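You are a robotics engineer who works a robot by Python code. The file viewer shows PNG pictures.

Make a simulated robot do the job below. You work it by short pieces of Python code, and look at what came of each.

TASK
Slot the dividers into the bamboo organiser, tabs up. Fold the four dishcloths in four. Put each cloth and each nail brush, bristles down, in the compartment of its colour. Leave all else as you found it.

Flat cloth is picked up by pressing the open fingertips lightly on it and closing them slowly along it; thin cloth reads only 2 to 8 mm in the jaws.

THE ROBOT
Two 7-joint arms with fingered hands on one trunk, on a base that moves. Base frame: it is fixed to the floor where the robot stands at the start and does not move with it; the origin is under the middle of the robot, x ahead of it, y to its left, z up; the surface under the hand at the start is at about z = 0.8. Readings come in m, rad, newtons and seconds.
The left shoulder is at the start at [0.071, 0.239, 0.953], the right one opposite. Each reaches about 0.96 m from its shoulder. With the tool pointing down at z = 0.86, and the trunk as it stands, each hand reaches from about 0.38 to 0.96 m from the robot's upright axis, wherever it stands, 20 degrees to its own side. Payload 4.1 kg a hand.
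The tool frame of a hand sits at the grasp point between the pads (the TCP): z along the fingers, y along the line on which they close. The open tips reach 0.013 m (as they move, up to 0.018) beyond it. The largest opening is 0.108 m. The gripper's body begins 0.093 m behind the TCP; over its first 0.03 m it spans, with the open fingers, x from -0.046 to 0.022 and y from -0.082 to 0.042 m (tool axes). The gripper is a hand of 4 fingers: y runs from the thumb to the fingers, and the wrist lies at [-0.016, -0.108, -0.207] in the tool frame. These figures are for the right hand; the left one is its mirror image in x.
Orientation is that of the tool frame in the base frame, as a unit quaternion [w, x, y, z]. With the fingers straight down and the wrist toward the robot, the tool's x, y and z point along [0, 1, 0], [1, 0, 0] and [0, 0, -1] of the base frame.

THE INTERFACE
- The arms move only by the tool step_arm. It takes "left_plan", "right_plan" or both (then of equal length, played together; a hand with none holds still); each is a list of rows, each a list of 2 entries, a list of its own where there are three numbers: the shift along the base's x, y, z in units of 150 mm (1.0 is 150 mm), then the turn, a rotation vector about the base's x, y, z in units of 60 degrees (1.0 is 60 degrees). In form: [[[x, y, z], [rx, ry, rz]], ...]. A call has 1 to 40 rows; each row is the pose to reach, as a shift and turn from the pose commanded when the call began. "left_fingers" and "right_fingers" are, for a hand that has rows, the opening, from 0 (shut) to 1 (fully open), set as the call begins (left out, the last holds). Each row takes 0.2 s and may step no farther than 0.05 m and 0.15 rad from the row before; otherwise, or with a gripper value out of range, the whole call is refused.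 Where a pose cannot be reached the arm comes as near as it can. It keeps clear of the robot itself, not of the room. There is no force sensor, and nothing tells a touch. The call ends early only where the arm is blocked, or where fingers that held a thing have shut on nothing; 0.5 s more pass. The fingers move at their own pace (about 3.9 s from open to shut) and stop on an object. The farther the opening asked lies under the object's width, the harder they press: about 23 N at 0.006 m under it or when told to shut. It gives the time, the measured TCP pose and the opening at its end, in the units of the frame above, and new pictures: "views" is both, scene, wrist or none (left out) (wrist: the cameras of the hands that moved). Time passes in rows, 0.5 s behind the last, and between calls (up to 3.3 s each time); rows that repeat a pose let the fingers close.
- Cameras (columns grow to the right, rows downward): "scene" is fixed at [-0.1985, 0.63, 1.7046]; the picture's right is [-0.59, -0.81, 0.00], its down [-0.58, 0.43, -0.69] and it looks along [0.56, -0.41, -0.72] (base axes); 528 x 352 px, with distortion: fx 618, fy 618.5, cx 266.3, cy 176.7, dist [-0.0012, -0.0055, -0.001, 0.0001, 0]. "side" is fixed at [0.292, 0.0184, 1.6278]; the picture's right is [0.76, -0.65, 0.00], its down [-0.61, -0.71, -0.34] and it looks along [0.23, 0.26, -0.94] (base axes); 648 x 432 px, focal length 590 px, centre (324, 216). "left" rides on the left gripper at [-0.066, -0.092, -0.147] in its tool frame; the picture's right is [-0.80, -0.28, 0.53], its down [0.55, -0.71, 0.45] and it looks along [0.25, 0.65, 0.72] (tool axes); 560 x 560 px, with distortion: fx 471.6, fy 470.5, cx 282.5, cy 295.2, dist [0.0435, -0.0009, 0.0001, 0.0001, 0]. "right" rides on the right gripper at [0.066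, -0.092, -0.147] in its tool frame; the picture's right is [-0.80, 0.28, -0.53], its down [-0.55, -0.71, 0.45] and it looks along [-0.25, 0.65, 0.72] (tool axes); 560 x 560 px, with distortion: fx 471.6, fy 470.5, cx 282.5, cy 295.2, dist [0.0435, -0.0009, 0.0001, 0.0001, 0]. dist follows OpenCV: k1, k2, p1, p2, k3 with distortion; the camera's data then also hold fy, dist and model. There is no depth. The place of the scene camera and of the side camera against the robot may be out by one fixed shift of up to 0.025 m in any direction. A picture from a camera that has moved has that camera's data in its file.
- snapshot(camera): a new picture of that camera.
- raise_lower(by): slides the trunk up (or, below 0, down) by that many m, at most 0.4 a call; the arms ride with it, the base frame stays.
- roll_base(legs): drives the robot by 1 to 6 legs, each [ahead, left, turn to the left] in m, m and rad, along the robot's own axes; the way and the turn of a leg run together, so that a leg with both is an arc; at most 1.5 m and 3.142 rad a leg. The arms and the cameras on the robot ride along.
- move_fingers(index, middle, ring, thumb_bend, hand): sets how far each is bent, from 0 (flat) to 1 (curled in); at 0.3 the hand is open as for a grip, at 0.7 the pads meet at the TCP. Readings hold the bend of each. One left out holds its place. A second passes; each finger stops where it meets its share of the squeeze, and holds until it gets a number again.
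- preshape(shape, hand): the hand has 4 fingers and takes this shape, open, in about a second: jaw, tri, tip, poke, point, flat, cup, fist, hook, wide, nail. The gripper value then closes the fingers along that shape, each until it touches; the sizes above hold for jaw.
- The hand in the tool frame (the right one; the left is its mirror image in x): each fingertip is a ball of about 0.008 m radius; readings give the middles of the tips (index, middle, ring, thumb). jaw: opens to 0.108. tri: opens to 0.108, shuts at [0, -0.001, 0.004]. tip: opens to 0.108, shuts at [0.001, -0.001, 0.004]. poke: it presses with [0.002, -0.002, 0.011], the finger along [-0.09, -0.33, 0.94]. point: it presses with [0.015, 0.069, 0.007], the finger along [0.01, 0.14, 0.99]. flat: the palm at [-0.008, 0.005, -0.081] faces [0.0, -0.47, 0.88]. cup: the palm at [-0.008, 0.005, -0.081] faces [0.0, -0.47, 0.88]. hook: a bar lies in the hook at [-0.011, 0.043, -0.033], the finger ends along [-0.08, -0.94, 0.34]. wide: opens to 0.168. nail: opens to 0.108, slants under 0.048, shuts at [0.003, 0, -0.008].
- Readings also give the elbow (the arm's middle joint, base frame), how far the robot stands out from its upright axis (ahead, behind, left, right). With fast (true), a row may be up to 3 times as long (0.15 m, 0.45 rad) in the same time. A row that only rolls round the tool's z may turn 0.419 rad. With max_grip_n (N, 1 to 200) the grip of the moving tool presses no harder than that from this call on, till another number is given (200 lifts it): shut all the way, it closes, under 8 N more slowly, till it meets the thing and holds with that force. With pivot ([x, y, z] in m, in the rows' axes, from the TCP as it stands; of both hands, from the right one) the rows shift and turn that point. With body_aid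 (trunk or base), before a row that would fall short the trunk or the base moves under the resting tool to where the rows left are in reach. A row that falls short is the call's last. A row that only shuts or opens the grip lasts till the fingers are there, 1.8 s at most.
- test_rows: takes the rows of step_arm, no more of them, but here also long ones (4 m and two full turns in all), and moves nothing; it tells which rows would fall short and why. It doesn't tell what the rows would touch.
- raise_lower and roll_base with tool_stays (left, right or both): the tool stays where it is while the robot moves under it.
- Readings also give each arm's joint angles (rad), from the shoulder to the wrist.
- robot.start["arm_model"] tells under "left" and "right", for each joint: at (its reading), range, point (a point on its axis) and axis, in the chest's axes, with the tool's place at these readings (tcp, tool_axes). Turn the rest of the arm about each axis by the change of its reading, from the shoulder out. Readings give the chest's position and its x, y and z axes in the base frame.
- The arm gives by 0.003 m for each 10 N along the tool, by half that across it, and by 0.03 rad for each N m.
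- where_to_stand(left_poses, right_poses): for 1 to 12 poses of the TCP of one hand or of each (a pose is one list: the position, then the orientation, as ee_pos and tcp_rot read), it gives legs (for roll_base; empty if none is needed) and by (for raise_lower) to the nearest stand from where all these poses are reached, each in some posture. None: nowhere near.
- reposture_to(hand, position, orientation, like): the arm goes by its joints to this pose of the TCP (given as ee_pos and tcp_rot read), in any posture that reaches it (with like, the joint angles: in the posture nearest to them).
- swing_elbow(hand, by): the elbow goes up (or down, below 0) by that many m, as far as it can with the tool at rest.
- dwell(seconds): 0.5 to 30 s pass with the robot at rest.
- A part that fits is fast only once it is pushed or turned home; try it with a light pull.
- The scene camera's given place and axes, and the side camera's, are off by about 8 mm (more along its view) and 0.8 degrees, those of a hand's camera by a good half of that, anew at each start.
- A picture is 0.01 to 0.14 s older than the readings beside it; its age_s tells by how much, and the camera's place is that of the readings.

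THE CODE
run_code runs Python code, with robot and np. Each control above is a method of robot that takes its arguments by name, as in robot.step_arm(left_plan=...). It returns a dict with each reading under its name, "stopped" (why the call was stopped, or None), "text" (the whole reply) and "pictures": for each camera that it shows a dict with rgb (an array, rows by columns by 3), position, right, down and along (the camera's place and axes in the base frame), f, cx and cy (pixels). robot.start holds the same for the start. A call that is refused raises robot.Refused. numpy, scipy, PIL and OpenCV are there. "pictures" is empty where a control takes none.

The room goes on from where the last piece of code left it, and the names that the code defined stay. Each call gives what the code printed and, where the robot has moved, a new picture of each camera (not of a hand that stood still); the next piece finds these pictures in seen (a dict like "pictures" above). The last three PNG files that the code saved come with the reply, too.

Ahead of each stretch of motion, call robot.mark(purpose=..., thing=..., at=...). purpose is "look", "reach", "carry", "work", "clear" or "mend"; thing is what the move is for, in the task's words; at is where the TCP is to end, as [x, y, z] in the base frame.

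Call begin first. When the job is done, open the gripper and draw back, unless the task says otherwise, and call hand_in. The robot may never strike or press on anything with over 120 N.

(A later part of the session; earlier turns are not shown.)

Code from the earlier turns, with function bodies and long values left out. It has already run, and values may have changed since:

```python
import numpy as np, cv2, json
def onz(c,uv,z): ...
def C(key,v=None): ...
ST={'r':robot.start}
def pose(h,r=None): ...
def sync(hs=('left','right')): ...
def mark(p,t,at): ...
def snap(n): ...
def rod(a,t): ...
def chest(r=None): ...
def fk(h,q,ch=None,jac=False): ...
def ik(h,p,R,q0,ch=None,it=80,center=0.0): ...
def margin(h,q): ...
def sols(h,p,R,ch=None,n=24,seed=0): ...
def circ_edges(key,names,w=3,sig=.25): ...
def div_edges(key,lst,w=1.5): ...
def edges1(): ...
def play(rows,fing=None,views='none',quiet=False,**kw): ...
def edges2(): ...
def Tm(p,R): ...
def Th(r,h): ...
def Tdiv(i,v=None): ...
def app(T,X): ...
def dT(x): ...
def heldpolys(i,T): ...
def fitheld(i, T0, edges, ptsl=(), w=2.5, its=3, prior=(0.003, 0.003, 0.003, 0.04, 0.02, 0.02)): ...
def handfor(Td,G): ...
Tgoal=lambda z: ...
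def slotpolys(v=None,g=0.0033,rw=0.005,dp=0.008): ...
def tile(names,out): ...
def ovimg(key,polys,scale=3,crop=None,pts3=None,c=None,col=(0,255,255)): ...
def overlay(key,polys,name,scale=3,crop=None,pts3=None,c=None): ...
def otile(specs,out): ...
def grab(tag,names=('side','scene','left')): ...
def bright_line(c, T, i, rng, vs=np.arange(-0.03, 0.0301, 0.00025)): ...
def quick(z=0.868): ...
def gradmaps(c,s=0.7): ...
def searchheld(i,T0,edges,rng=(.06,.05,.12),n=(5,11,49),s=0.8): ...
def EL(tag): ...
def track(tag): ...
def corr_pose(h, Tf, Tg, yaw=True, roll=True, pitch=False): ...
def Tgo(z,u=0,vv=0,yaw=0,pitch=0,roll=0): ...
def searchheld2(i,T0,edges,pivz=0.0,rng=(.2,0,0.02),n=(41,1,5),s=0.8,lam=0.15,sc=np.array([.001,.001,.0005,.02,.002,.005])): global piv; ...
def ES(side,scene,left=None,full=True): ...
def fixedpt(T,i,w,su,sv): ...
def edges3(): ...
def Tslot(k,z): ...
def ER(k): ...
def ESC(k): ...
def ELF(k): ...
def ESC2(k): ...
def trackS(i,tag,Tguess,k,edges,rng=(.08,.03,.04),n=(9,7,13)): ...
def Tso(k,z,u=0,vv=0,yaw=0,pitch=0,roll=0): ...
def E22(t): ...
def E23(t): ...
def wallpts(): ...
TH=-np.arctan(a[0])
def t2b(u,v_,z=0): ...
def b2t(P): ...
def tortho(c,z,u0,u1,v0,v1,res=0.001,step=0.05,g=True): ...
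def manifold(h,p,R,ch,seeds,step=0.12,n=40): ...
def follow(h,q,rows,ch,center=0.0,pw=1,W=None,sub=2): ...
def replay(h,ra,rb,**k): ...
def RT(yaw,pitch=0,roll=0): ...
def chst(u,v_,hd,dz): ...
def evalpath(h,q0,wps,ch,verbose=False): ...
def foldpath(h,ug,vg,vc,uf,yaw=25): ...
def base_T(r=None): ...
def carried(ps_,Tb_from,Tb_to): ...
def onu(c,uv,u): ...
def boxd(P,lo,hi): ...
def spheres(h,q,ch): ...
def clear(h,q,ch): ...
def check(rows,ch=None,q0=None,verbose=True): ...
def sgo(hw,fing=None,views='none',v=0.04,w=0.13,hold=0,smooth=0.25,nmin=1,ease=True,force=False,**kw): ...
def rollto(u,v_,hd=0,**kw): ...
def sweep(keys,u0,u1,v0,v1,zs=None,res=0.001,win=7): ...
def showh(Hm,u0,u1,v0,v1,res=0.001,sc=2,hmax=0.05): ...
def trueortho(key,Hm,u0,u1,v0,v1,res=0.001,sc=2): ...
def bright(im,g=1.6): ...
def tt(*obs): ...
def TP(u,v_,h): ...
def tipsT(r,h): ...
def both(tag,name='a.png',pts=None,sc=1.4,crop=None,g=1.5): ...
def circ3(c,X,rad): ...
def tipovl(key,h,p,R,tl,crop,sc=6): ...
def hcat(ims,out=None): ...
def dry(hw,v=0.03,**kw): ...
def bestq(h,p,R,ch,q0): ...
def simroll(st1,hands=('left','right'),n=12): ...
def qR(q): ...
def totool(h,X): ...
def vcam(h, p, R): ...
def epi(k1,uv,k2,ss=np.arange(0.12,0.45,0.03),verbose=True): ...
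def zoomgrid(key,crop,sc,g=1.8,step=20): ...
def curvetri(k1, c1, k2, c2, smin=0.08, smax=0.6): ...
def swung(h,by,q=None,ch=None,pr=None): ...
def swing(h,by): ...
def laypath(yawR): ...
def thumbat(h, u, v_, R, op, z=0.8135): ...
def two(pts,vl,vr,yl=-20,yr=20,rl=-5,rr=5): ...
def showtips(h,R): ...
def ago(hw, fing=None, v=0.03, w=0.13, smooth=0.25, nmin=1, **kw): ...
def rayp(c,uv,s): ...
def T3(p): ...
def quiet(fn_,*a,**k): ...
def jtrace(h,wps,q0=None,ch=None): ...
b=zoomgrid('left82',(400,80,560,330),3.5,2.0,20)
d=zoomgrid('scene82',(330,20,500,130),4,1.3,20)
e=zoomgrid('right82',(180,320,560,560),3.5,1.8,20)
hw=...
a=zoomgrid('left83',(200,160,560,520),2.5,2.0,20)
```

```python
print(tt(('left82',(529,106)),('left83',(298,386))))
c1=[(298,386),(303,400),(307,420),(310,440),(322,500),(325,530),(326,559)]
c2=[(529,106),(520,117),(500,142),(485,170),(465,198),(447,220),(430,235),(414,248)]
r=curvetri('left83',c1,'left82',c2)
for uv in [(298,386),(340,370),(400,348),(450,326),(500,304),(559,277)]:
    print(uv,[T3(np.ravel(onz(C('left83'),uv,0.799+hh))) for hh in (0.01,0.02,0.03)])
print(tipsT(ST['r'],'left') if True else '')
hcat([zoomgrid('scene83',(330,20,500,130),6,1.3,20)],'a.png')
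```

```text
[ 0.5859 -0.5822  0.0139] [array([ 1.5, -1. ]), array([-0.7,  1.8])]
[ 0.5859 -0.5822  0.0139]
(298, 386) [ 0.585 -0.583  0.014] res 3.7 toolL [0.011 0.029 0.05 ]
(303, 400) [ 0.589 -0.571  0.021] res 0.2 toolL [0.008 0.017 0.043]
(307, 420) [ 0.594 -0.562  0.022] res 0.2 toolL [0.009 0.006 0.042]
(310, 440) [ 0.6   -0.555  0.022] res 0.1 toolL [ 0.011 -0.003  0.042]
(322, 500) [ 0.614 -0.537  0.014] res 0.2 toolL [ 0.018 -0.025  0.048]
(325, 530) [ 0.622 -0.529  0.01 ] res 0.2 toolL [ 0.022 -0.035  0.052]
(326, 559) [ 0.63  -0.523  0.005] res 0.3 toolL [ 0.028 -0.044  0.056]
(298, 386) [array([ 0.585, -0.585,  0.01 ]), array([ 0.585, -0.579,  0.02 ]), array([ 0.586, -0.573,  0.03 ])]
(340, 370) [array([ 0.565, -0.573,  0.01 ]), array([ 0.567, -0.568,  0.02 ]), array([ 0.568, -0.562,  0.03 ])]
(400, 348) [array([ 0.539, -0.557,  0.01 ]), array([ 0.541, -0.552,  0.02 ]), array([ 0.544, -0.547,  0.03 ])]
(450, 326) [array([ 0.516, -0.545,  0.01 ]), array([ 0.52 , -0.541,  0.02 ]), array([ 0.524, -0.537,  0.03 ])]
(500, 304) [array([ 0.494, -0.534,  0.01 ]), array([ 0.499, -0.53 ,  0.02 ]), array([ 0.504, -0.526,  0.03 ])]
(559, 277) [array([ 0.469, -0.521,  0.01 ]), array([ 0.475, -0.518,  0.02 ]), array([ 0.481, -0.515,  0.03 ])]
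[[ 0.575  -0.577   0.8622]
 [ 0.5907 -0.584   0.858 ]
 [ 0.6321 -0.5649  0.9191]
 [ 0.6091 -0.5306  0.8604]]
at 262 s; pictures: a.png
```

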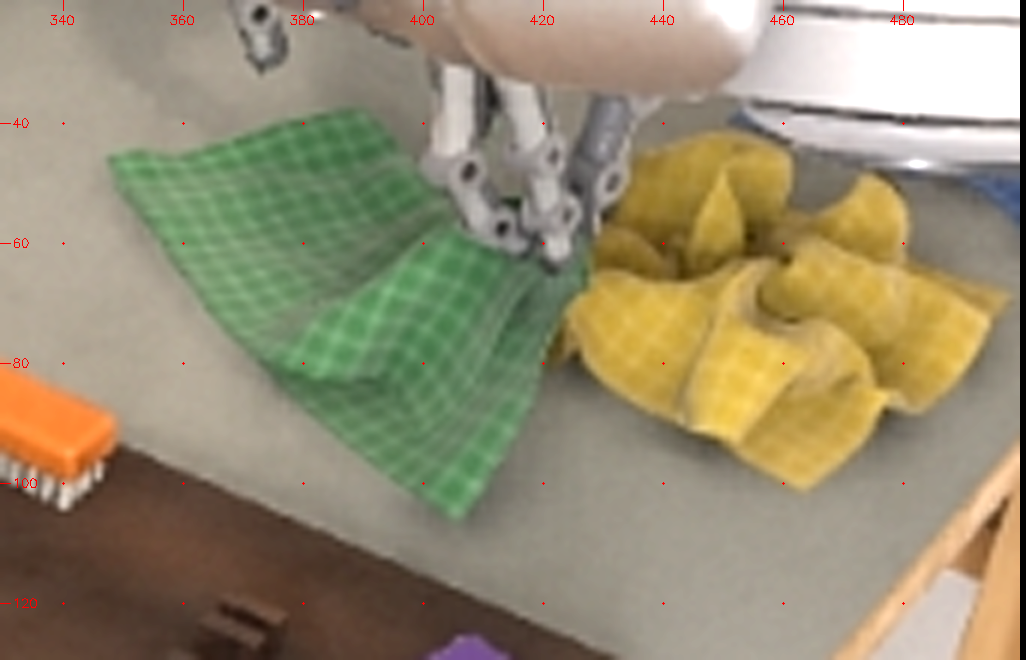

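```python
Rl=RT(-120,0,-3)
p0=thumbat('left',0.5816,-0.5566,Rl,0.38,z=0.8155)
p0=np.array(p0[0] if isinstance(p0,tuple) else p0)
print(T3(p0))
p1=p0-Rl[:,1]*0.013
sgo({'left':[(p0+[0,0,0.02],Rl),(p0,Rl)]},v=0.018)
print(tipsT(ST['r'],'left'))
grab('84',['left'])
sgo({'left':[(p1,Rl)]},fing={'left':0.0},v=0.002,hold=3,max_grip_n=10,ease=False)
print(tipsT(ST['r'],'left')); print(ST['r']['left_fingertips'])
grab('85',['left','scene'])
hcat([zoomgrid('left84',(200,260,460,520),3,2.0,20),zoomgrid('left85',(200,260,460,520),3,2.0,20)],'a.png')
```

```text
[ 0.567 -0.581  0.016]
left err 0.0 jm 0.79 {'table': 0.065} qend [ 1.14  0.39 -1.32  1.39  1.66 -0.89 -0.71] elb [ 0.55 -0.18  1.12]
arm-arm 0.028 OK
left pos [ 0.6963 -0.4198  0.8156] err mm [ 0.3 -0.8  0.1] rot err [-0.     0.006  0.001] w 0.0413 bend [0.55, 0.55, 0.95, 0.54] q [1.134, 0.386, -1.311, 1.393, 1.653, -0.901, -0.702] elbow [0.58, -0.036, 1.116]
t 263.4 stopped None
[[ 0.5457 -0.6018  0.8129]
 [ 0.561  -0.6103  0.8107]
 [ 0.5977 -0.5911  0.8747]
 [ 0.5838 -0.5585  0.8123]]
left err 0.0 jm 0.79 {'table': 0.065} qend [ 1.12  0.41 -1.3   1.4   1.66 -0.91 -0.73] elb [ 0.55 -0.17  1.12]
arm-arm 0.028 OK
left pos [ 0.6994 -0.407   0.817 ] err mm [-0.1 -0.5  1.5] rot err [-0.     0.004  0.001] w 0.0 bend [0.7, 0.71, 0.97, 0.7] q [1.136, 0.414, -1.321, 1.408, 1.672, -0.894, -0.717] elbow [0.581, -0.026, 1.121]
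t 265.9 stopped None
[[ 0.5654 -0.5675  0.8131]
 [ 0.5801 -0.578   0.8115]
 [ 0.6038 -0.5798  0.8795]
 [ 0.5792 -0.5609  0.8124]]
[[-0.0086, 0.0015, 0.0044], [0.0095, 0.0033, 0.005], [0.027, -0.0069, -0.0641], [0.0001, -0.0111, 0.0046]]
at 266 s; pictures: scene, left, side, a.png
```

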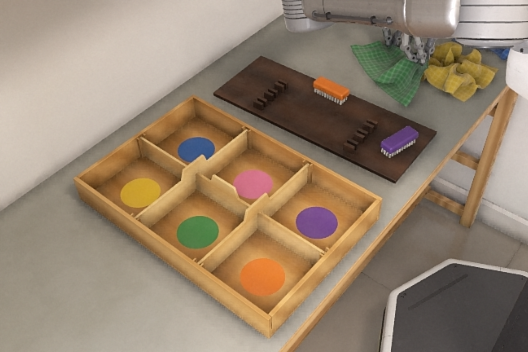

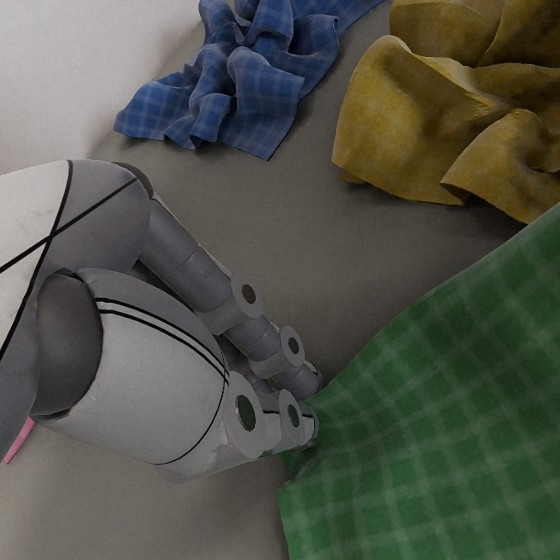

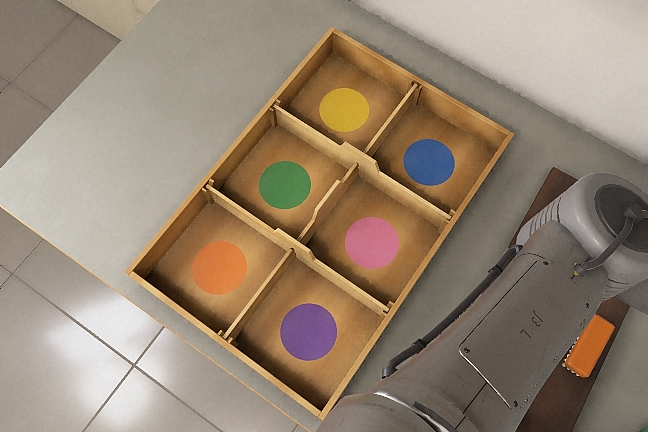

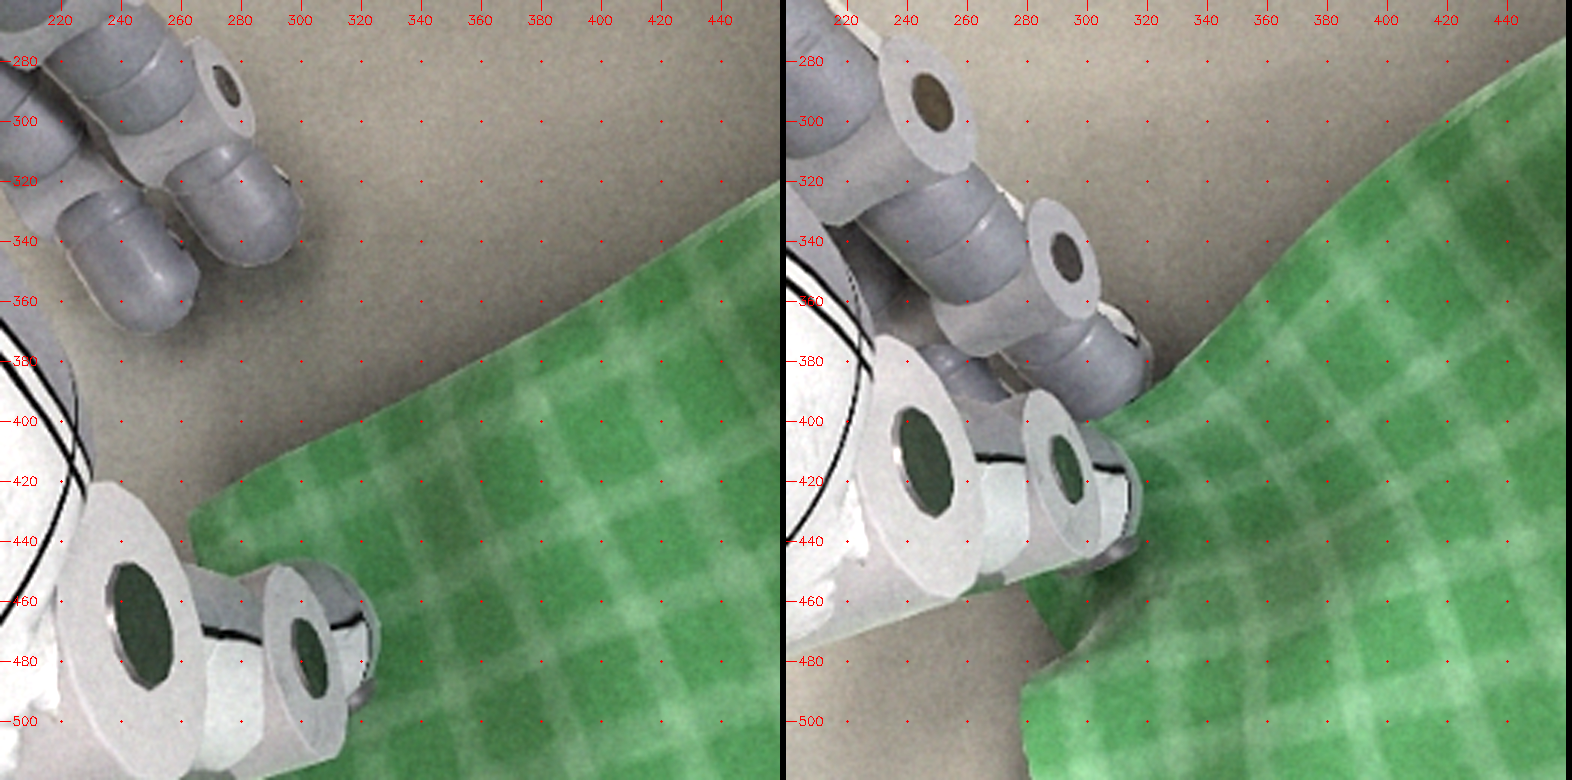

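```python
mark('work','green dishcloth',TP(0.60,-0.54,0.05))
p,R=pose('left')
sgo({'left':[(TP(0.585,-0.56,0.05),RT(-115,0,-3))]},v=0.015)
print(ST['r']['left_fingertips'])
grab('86',['left','scene'])
hcat([zoomgrid('left86',(160,220,560,560),2.5,2.0,20),zoomgrid('scene86',(330,10,500,130),4,1.3,20)],'a.png')
```

```text
left err 0.0 jm 0.82 {'table': 0.069} qend [ 1.16  0.49 -1.31  1.5   1.64 -0.87 -0.58] elb [ 0.57 -0.15  1.14]
arm-arm 0.034 OK
left pos [ 0.7072 -0.3943  0.8491] err mm [-0.4 -0.4  0.1] rot err [-0.003 -0.002 -0.001] w 0.0 bend [0.7, 0.71, 1.0, 0.7] q [1.157, 0.492, -1.311, 1.517, 1.623, -0.871, -0.565] elbow [0.5839, 0.0, 1.139]
t 267.4 stopped None
[[-0.0086, 0.0015, 0.0044], [0.0094, 0.0017, 0.0053], [0.0261, -0.0049, -0.0708], [-0.0004, -0.0101, 0.0055]]
at 268 s; pictures: scene, left, side, a.png
```

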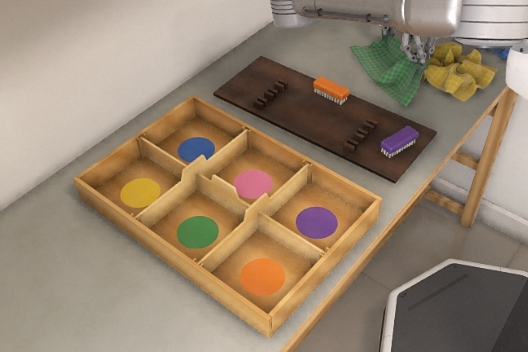

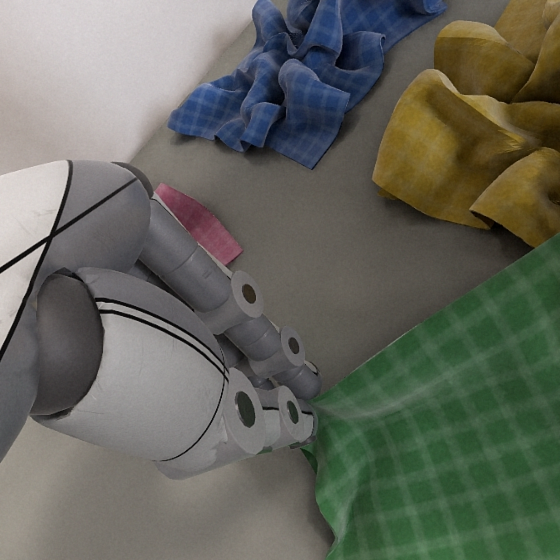

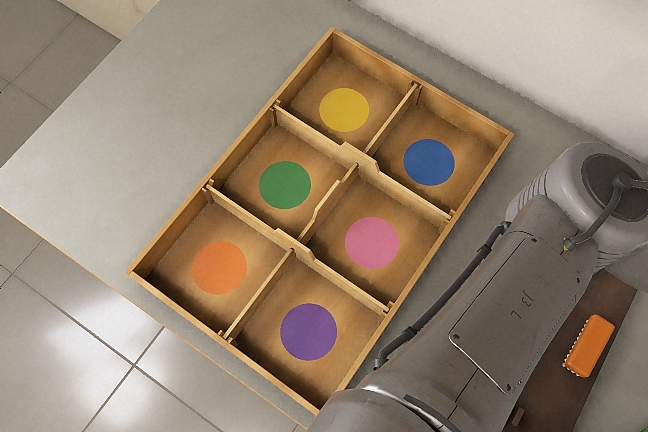

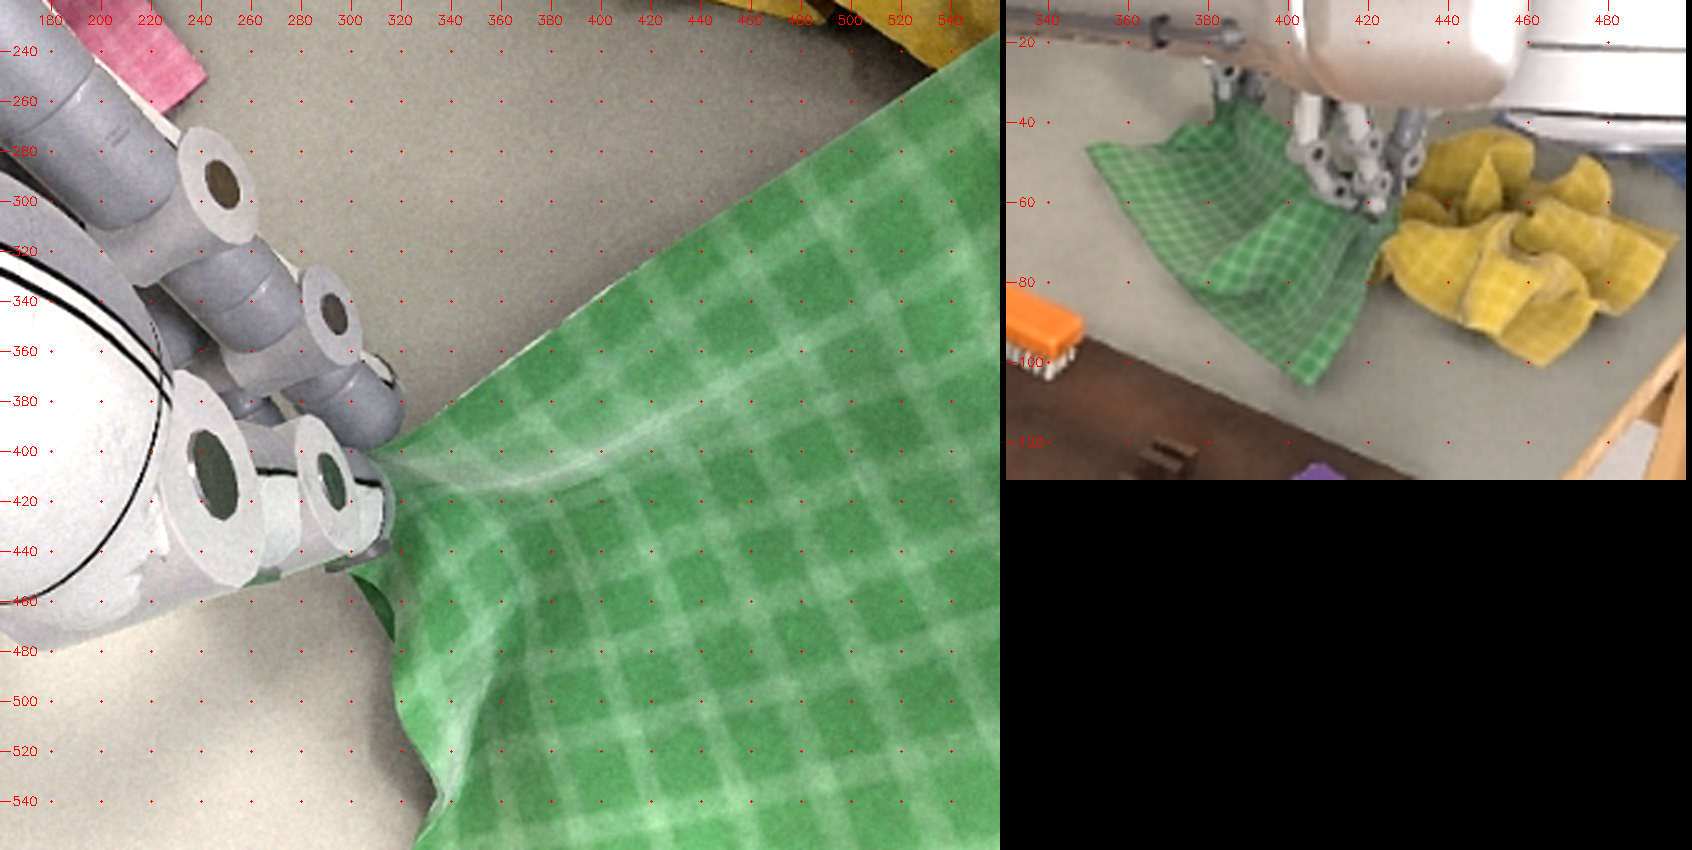

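```python
hw={'left':[(TP(0.61,-0.52,0.10),RT(-108,0,-3)),(TP(0.64,-0.45,0.16),RT(-95,0,-3))],
    'right':[(TP(0.435,-0.45,0.12),RT(68,0,6)),(TP(0.44,-0.45,0.16),RT(75,0,2))]}
mark('work','green dishcloth',TP(0.64,-0.45,0.16))
ok,_=dry(hw)
if ok:
    sgo(hw,v=0.02)
    grab('87',['left','right','scene'])
    hcat([bright(C('left87')['rgb'],1.5) if False else C('left87')['rgb'],C('right87')['rgb'],zoomgrid('scene87',(330,0,500,130),4,1.3,20)],'a.png')
    print(ST['r']['left_fingertips'],ST['r']['right_fingertips'])
```

```text
left err 0.0 jm 0.65 {'shelf': 0.086} qend [ 1.19  0.88 -1.24  1.86  1.54 -0.84 -0.15] elb [ 0.58 -0.02  1.21]
right err 0.0 jm 0.19 {'side': 0.04, 'table': 0.096} qend [ 0.62  0.49 -0.68  2.32  1.2  -1.59 -0.17] elb [ 0.22 -0.76  0.99]
arm-arm 0.039 OK
left err 0.0 jm 0.65 {'shelf': 0.086} qend [ 1.19  0.88 -1.24  1.86  1.54 -0.84 -0.15] elb [ 0.58 -0.02  1.21]
right err 0.0 jm 0.19 {'side': 0.038, 'table': 0.096} qend [ 0.62  0.49 -0.69  2.32  1.2  -1.58 -0.17] elb [ 0.22 -0.76  0.99]
arm-arm 0.038 OK
left pos [ 0.733  -0.2744  0.9588] err mm [ 0.  -0.8 -0.2] rot err [0.    0.004 0.002] w 0.0 bend [0.7, 0.71, 1.0, 0.7] q [1.19, 0.878, -1.243, 1.871, 1.531, -0.85, -0.129] elbow [0.56, 0.128, 1.2099]
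right pos [ 0.5392 -0.3239  0.9583] err mm [-0.3  0.3 -0.7] rot err [-0.002  0.003  0.002] w 0.0 bend [0.69, 0.7, 1.0, 0.7] q [0.609, 0.476, -0.667, 2.327, 1.199, -1.607, -0.175] elbow [0.401, -0.678, 0.986]
t 270.8 stopped None
[[-0.0102, 0.0006, 0.0042], [0.0083, 0.001, 0.005], [0.0261, -0.0049, -0.0708], [0.0005, -0.01, 0.004]] [[0.0099, 0.0027, 0.0045], [-0.0084, 0.0054, 0.0054], [-0.0271, -0.0051, -0.0709], [0.001, -0.0113, 0.0049]]
at 271 s; pictures: scene, right, left, side, a.png
```

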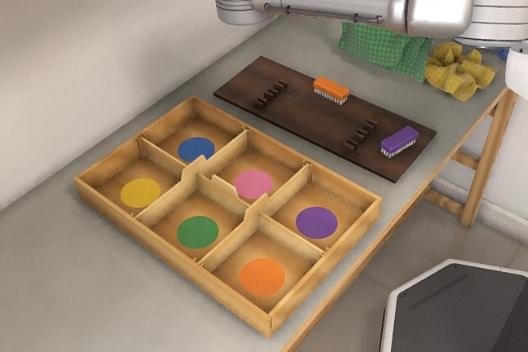

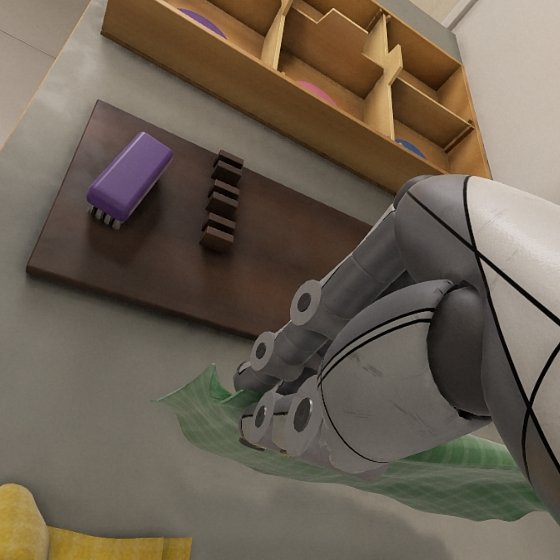

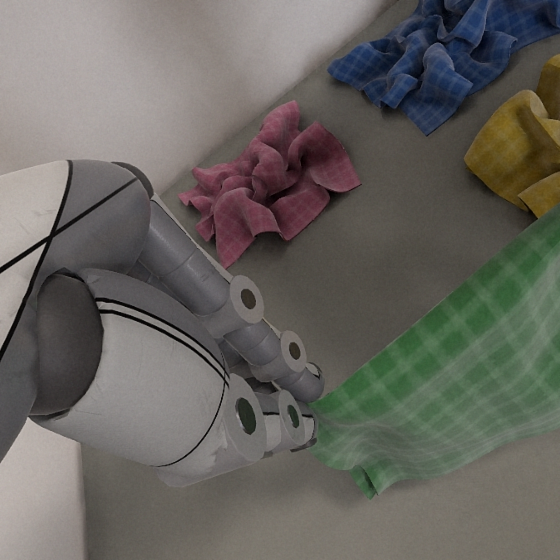

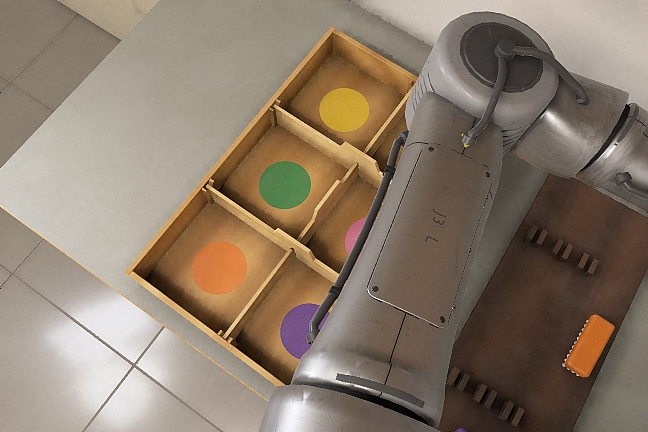

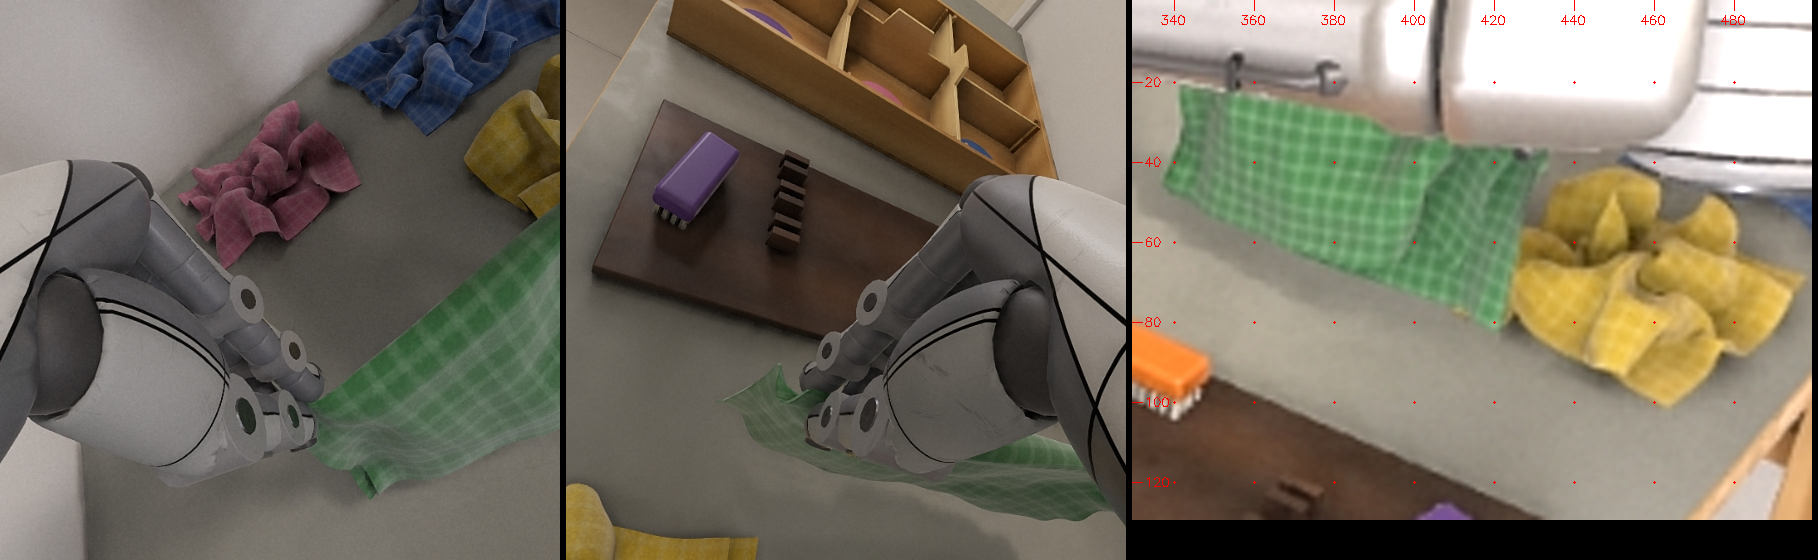

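```python
mark('carry','green dishcloth',TP(0.247,-0.45,0.16))
x,y,hd=ST['r']['robot x, y, heading']; print(b2t(np.array([x,y,0])),np.degrees(hd-TH))
b=b2t(np.array([x,y,0]))
rollto(b[0]-0.193,b[1]+0.0,np.degrees(hd-TH))
sync()
print(T3(pose('left')[0]),T3(pose('right')[0]))
grab('88',['left','right','scene'])
hcat([C('left88')['rgb'],C('right88')['rgb'],zoomgrid('scene88',(370,0,528,150),4,1.3,20)],'a.png')
```

```text
[ 0.0371 -0.299   0.    ] -19.913377441403515
base [-0.1523 -0.2993  0.    ] -19.684194323351186 None [0.68, 0.29, 0.51, 0.45] L [ 0.4465 -0.4495  0.9584] R [ 0.2465 -0.4488  0.9585]
[ 0.446 -0.449  0.159] [ 0.246 -0.449  0.159]
at 274 s; pictures: scene, right, left, side, a.png
```

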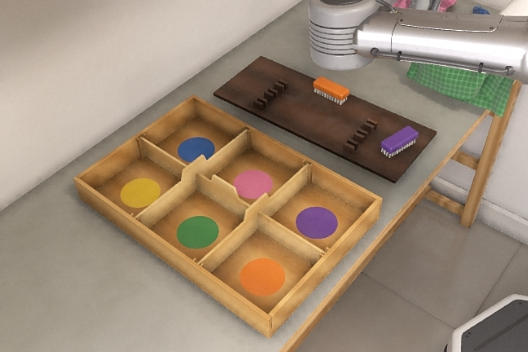

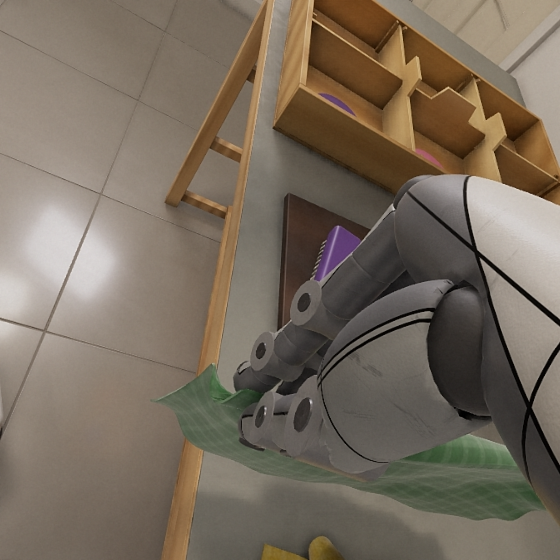

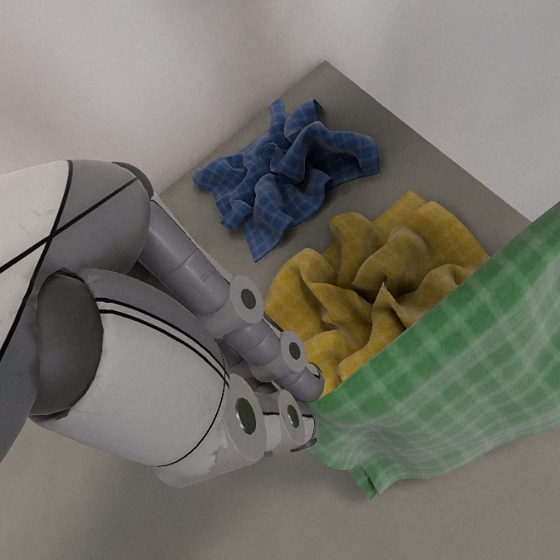

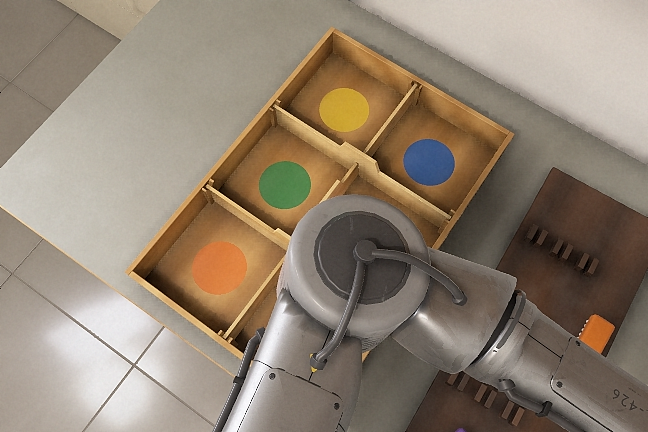

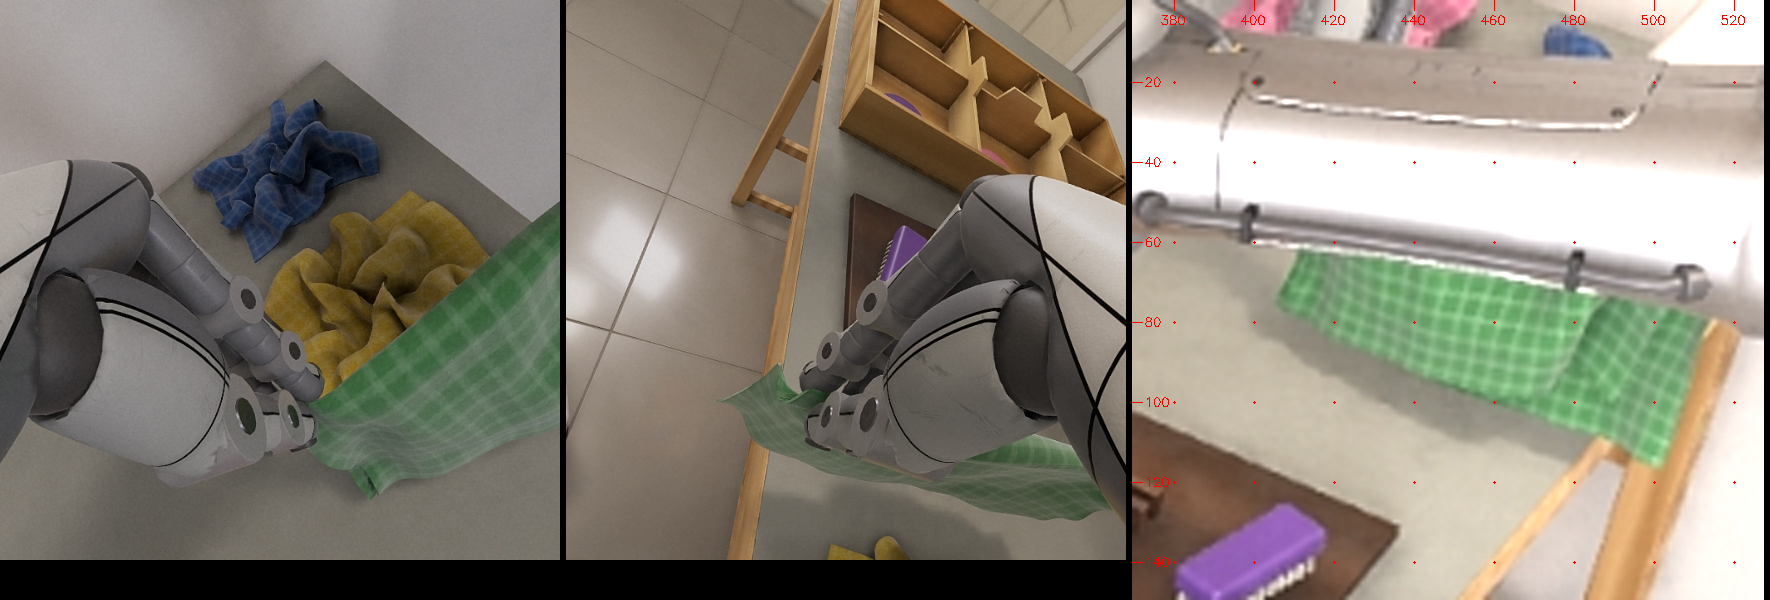

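```python
c=C('right88')
for uv in [(187,559),(200,470),(222,340),(245,190),(268,40)]:
    print('edge',uv,T3(np.ravel(onz(c,uv,0.80))))
for uv in [(151,401),(214,362)]:
    print(uv,[T3(np.ravel(onz(c,uv,0.799+hh))) for hh in (0.04,0.05,0.06)])
print(tt(('right88',(151,401)),('scene88',(501,116))))
print(tt(('left88',(372,499)),('scene88',(406,75))))
hcat([tortho(C('right87'),0.805,0.27,0.52,-0.56,-0.30,res=0.0004),zoomgrid('right88',(130,330,330,490),5,1.6,20)],'a.png')
```

```text
edge (187, 559) [ 0.278 -0.493  0.001]
edge (200, 470) [ 0.276 -0.441  0.001]
edge (222, 340) [ 0.277 -0.342  0.001]
edge (245, 190) [ 0.276 -0.172  0.001]
edge (268, 40) [0.275 0.109 0.001]
(151, 401) [array([ 0.225, -0.418,  0.04 ]), array([ 0.223, -0.422,  0.05 ]), array([ 0.221, -0.426,  0.06 ])]
(214, 362) [array([ 0.26 , -0.382,  0.04 ]), array([ 0.257, -0.387,  0.05 ]), array([ 0.253, -0.392,  0.06 ])]
[ 0.2242 -0.4215  0.0485] [array([1.2, 0.1]), array([0.3, 0.2])]
[ 0.2242 -0.4215  0.0485]
[ 0.462  -0.4367  0.0385] [array([-0.4,  0.5]), array([0.1, 0. ])]
[ 0.462  -0.4367  0.0385]
at 274 s; pictures: a.png
```

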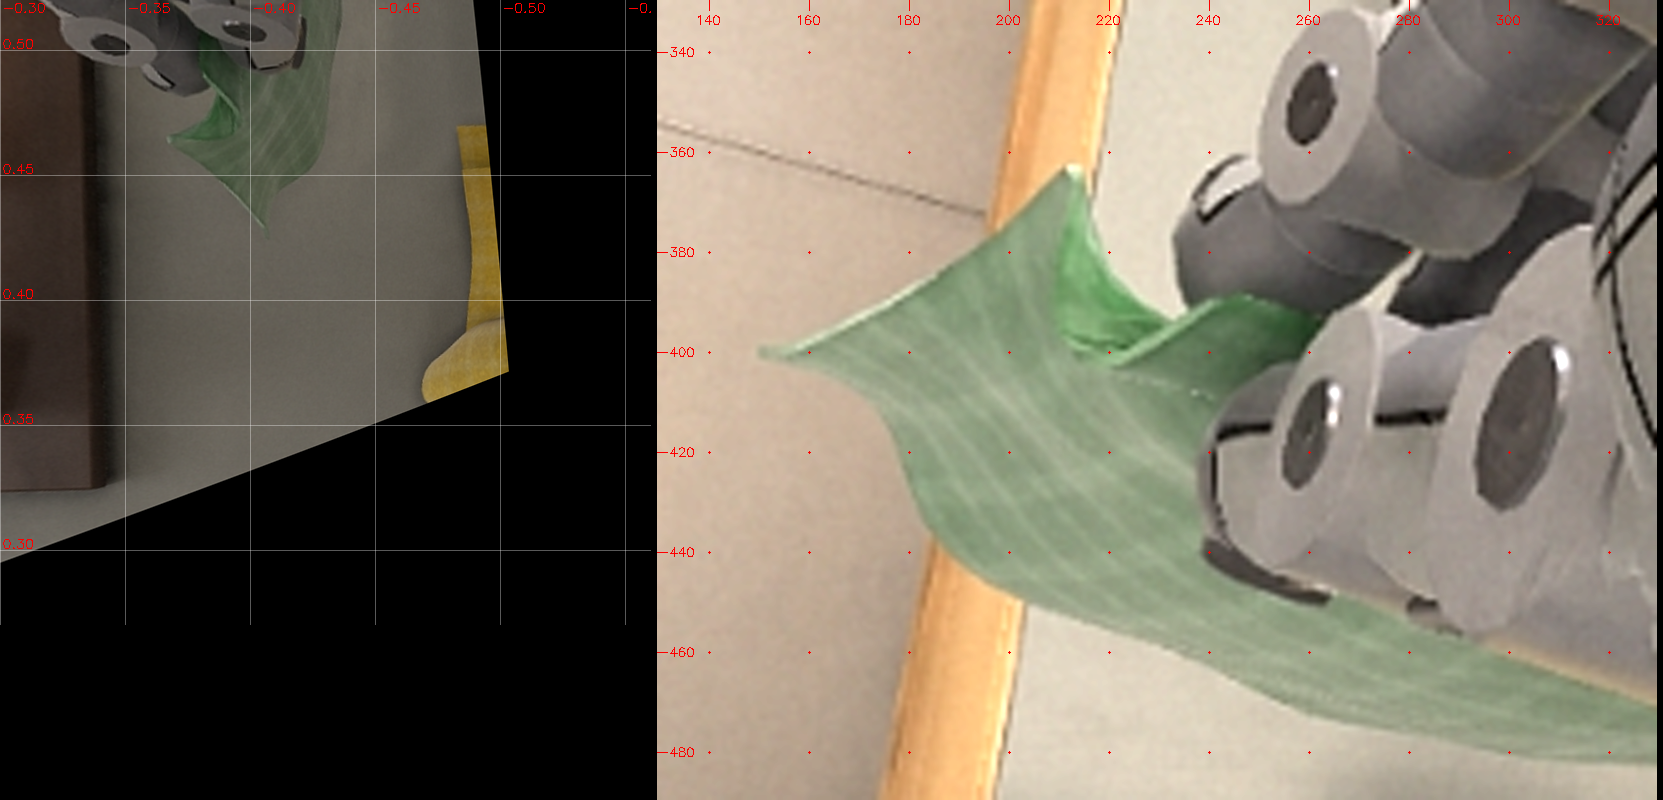

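```python
mark('carry','green dishcloth',TP(0.252,-0.458,0.026))
pts=[(-0.385,0.155),(-0.375,0.135),(-0.386,0.115),(-0.41,0.085),(-0.438,0.052),(-0.458,0.026)]
hw={'left':[(TP(0.454,v_,h_),RT(-95,0,-3)) for v_,h_ in pts],
    'right':[(TP(0.252,v_,h_),RT(75,0,2)) for v_,h_ in pts]}
ok,_=dry(hw)
if ok:
    sgo(hw,v=0.014)
    grab('89',['left','right','scene'])
    hcat([C('left89')['rgb'],C('right89')['rgb'],zoomgrid('scene89',(370,0,528,150),4,1.3,20)],'a.png')
```

```text
left err 0.0 jm 0.59 {'table': 0.074, 'rack': 0.082} qend [ 1.04  0.73 -1.32  1.64  1.44 -0.72 -0.29] elb [ 0.37 -0.05  1.13]
right err 0.0 jm 0.2 {'side': 0.047, 'table': 0.074, 'rack': 0.098} qend [ 0.46  0.51 -0.84  2.11  1.04 -1.36 -0.43] elb [-0.03 -0.76  0.96]
arm-arm 0.106 OK
left err 0.0 jm 0.59 {'table': 0.074, 'rack': 0.082} qend [ 1.04  0.73 -1.32  1.64  1.44 -0.72 -0.29] elb [ 0.37 -0.05  1.13]
right err 0.0 jm 0.2 {'side': 0.041, 'table': 0.074, 'rack': 0.098} qend [ 0.48  0.52 -0.85  2.11  1.05 -1.34 -0.42] elb [-0.03 -0.76  0.96]
arm-arm 0.106 OK
left pos [ 0.5544 -0.3281  0.8255] err mm [-0.6  0.3  0.5] rot err [0.002 0.006 0.002] w 0.0 bend [0.7, 0.71, 1.0, 0.7] q [1.033, 0.73, -1.312, 1.655, 1.433, -0.731, -0.272] elbow [0.366, 0.05, 1.131]
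right pos [ 0.3592 -0.3794  0.8249] err mm [-0.4  0.  -0.1] rot err [-0.004  0.003  0.002] w 0.0 bend [0.69, 0.7, 1.0, 0.7] q [0.454, 0.497, -0.82, 2.122, 1.037, -1.381, -0.433] elbow [0.157, -0.736, 0.952]
t 277.6 stopped None
at 278 s; pictures: scene, right, left, side, a.png
```

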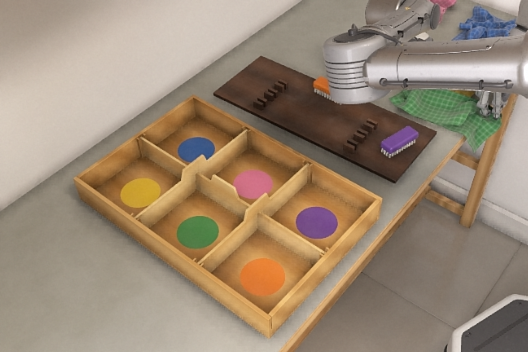

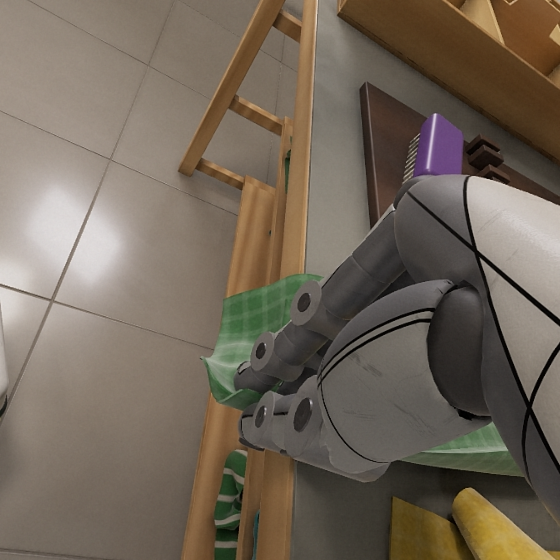

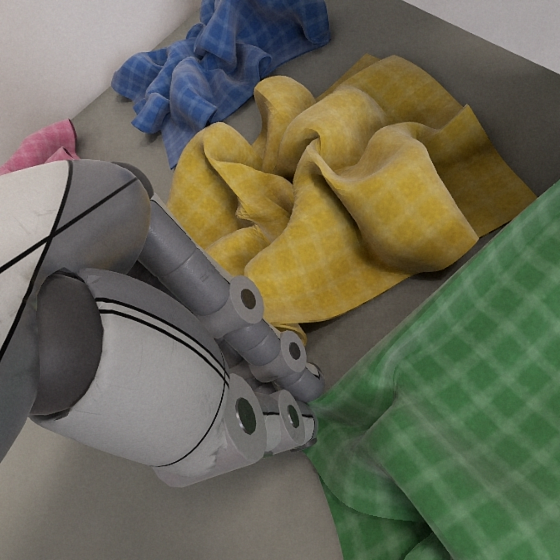

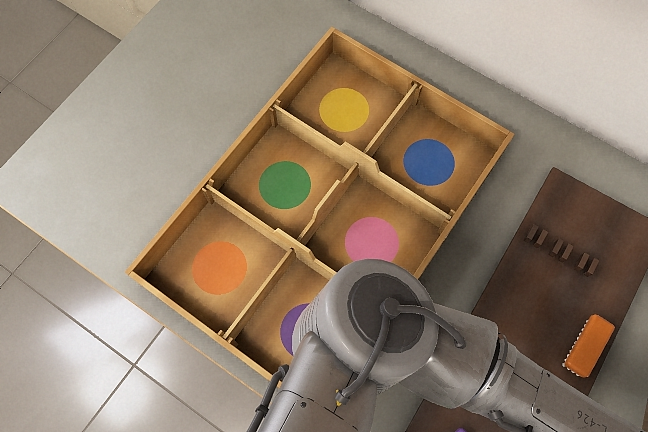

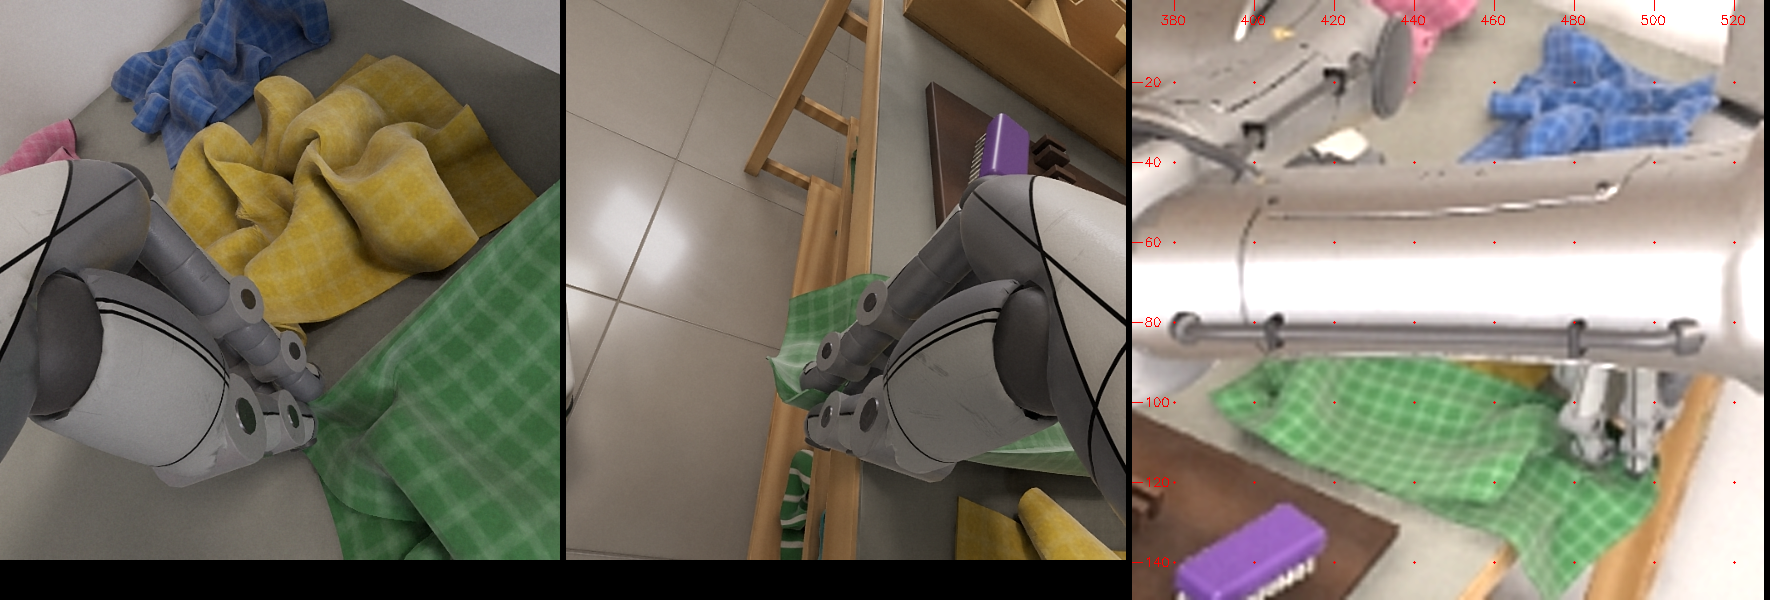

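```python
hcat([zoomgrid('left89',(260,300,560,560),3,2.0,20),zoomgrid('scene89',(380,80,510,155),7,1.3,10)],'a.png')
hcat([tortho(C('scene89'),0.805,0.18,0.52,-0.54,-0.30,res=0.0005),zoomgrid('right89',(180,250,340,430),4,1.6,20)],'b.png')
```

```text
at 278 s; pictures: a.png, b.png
```

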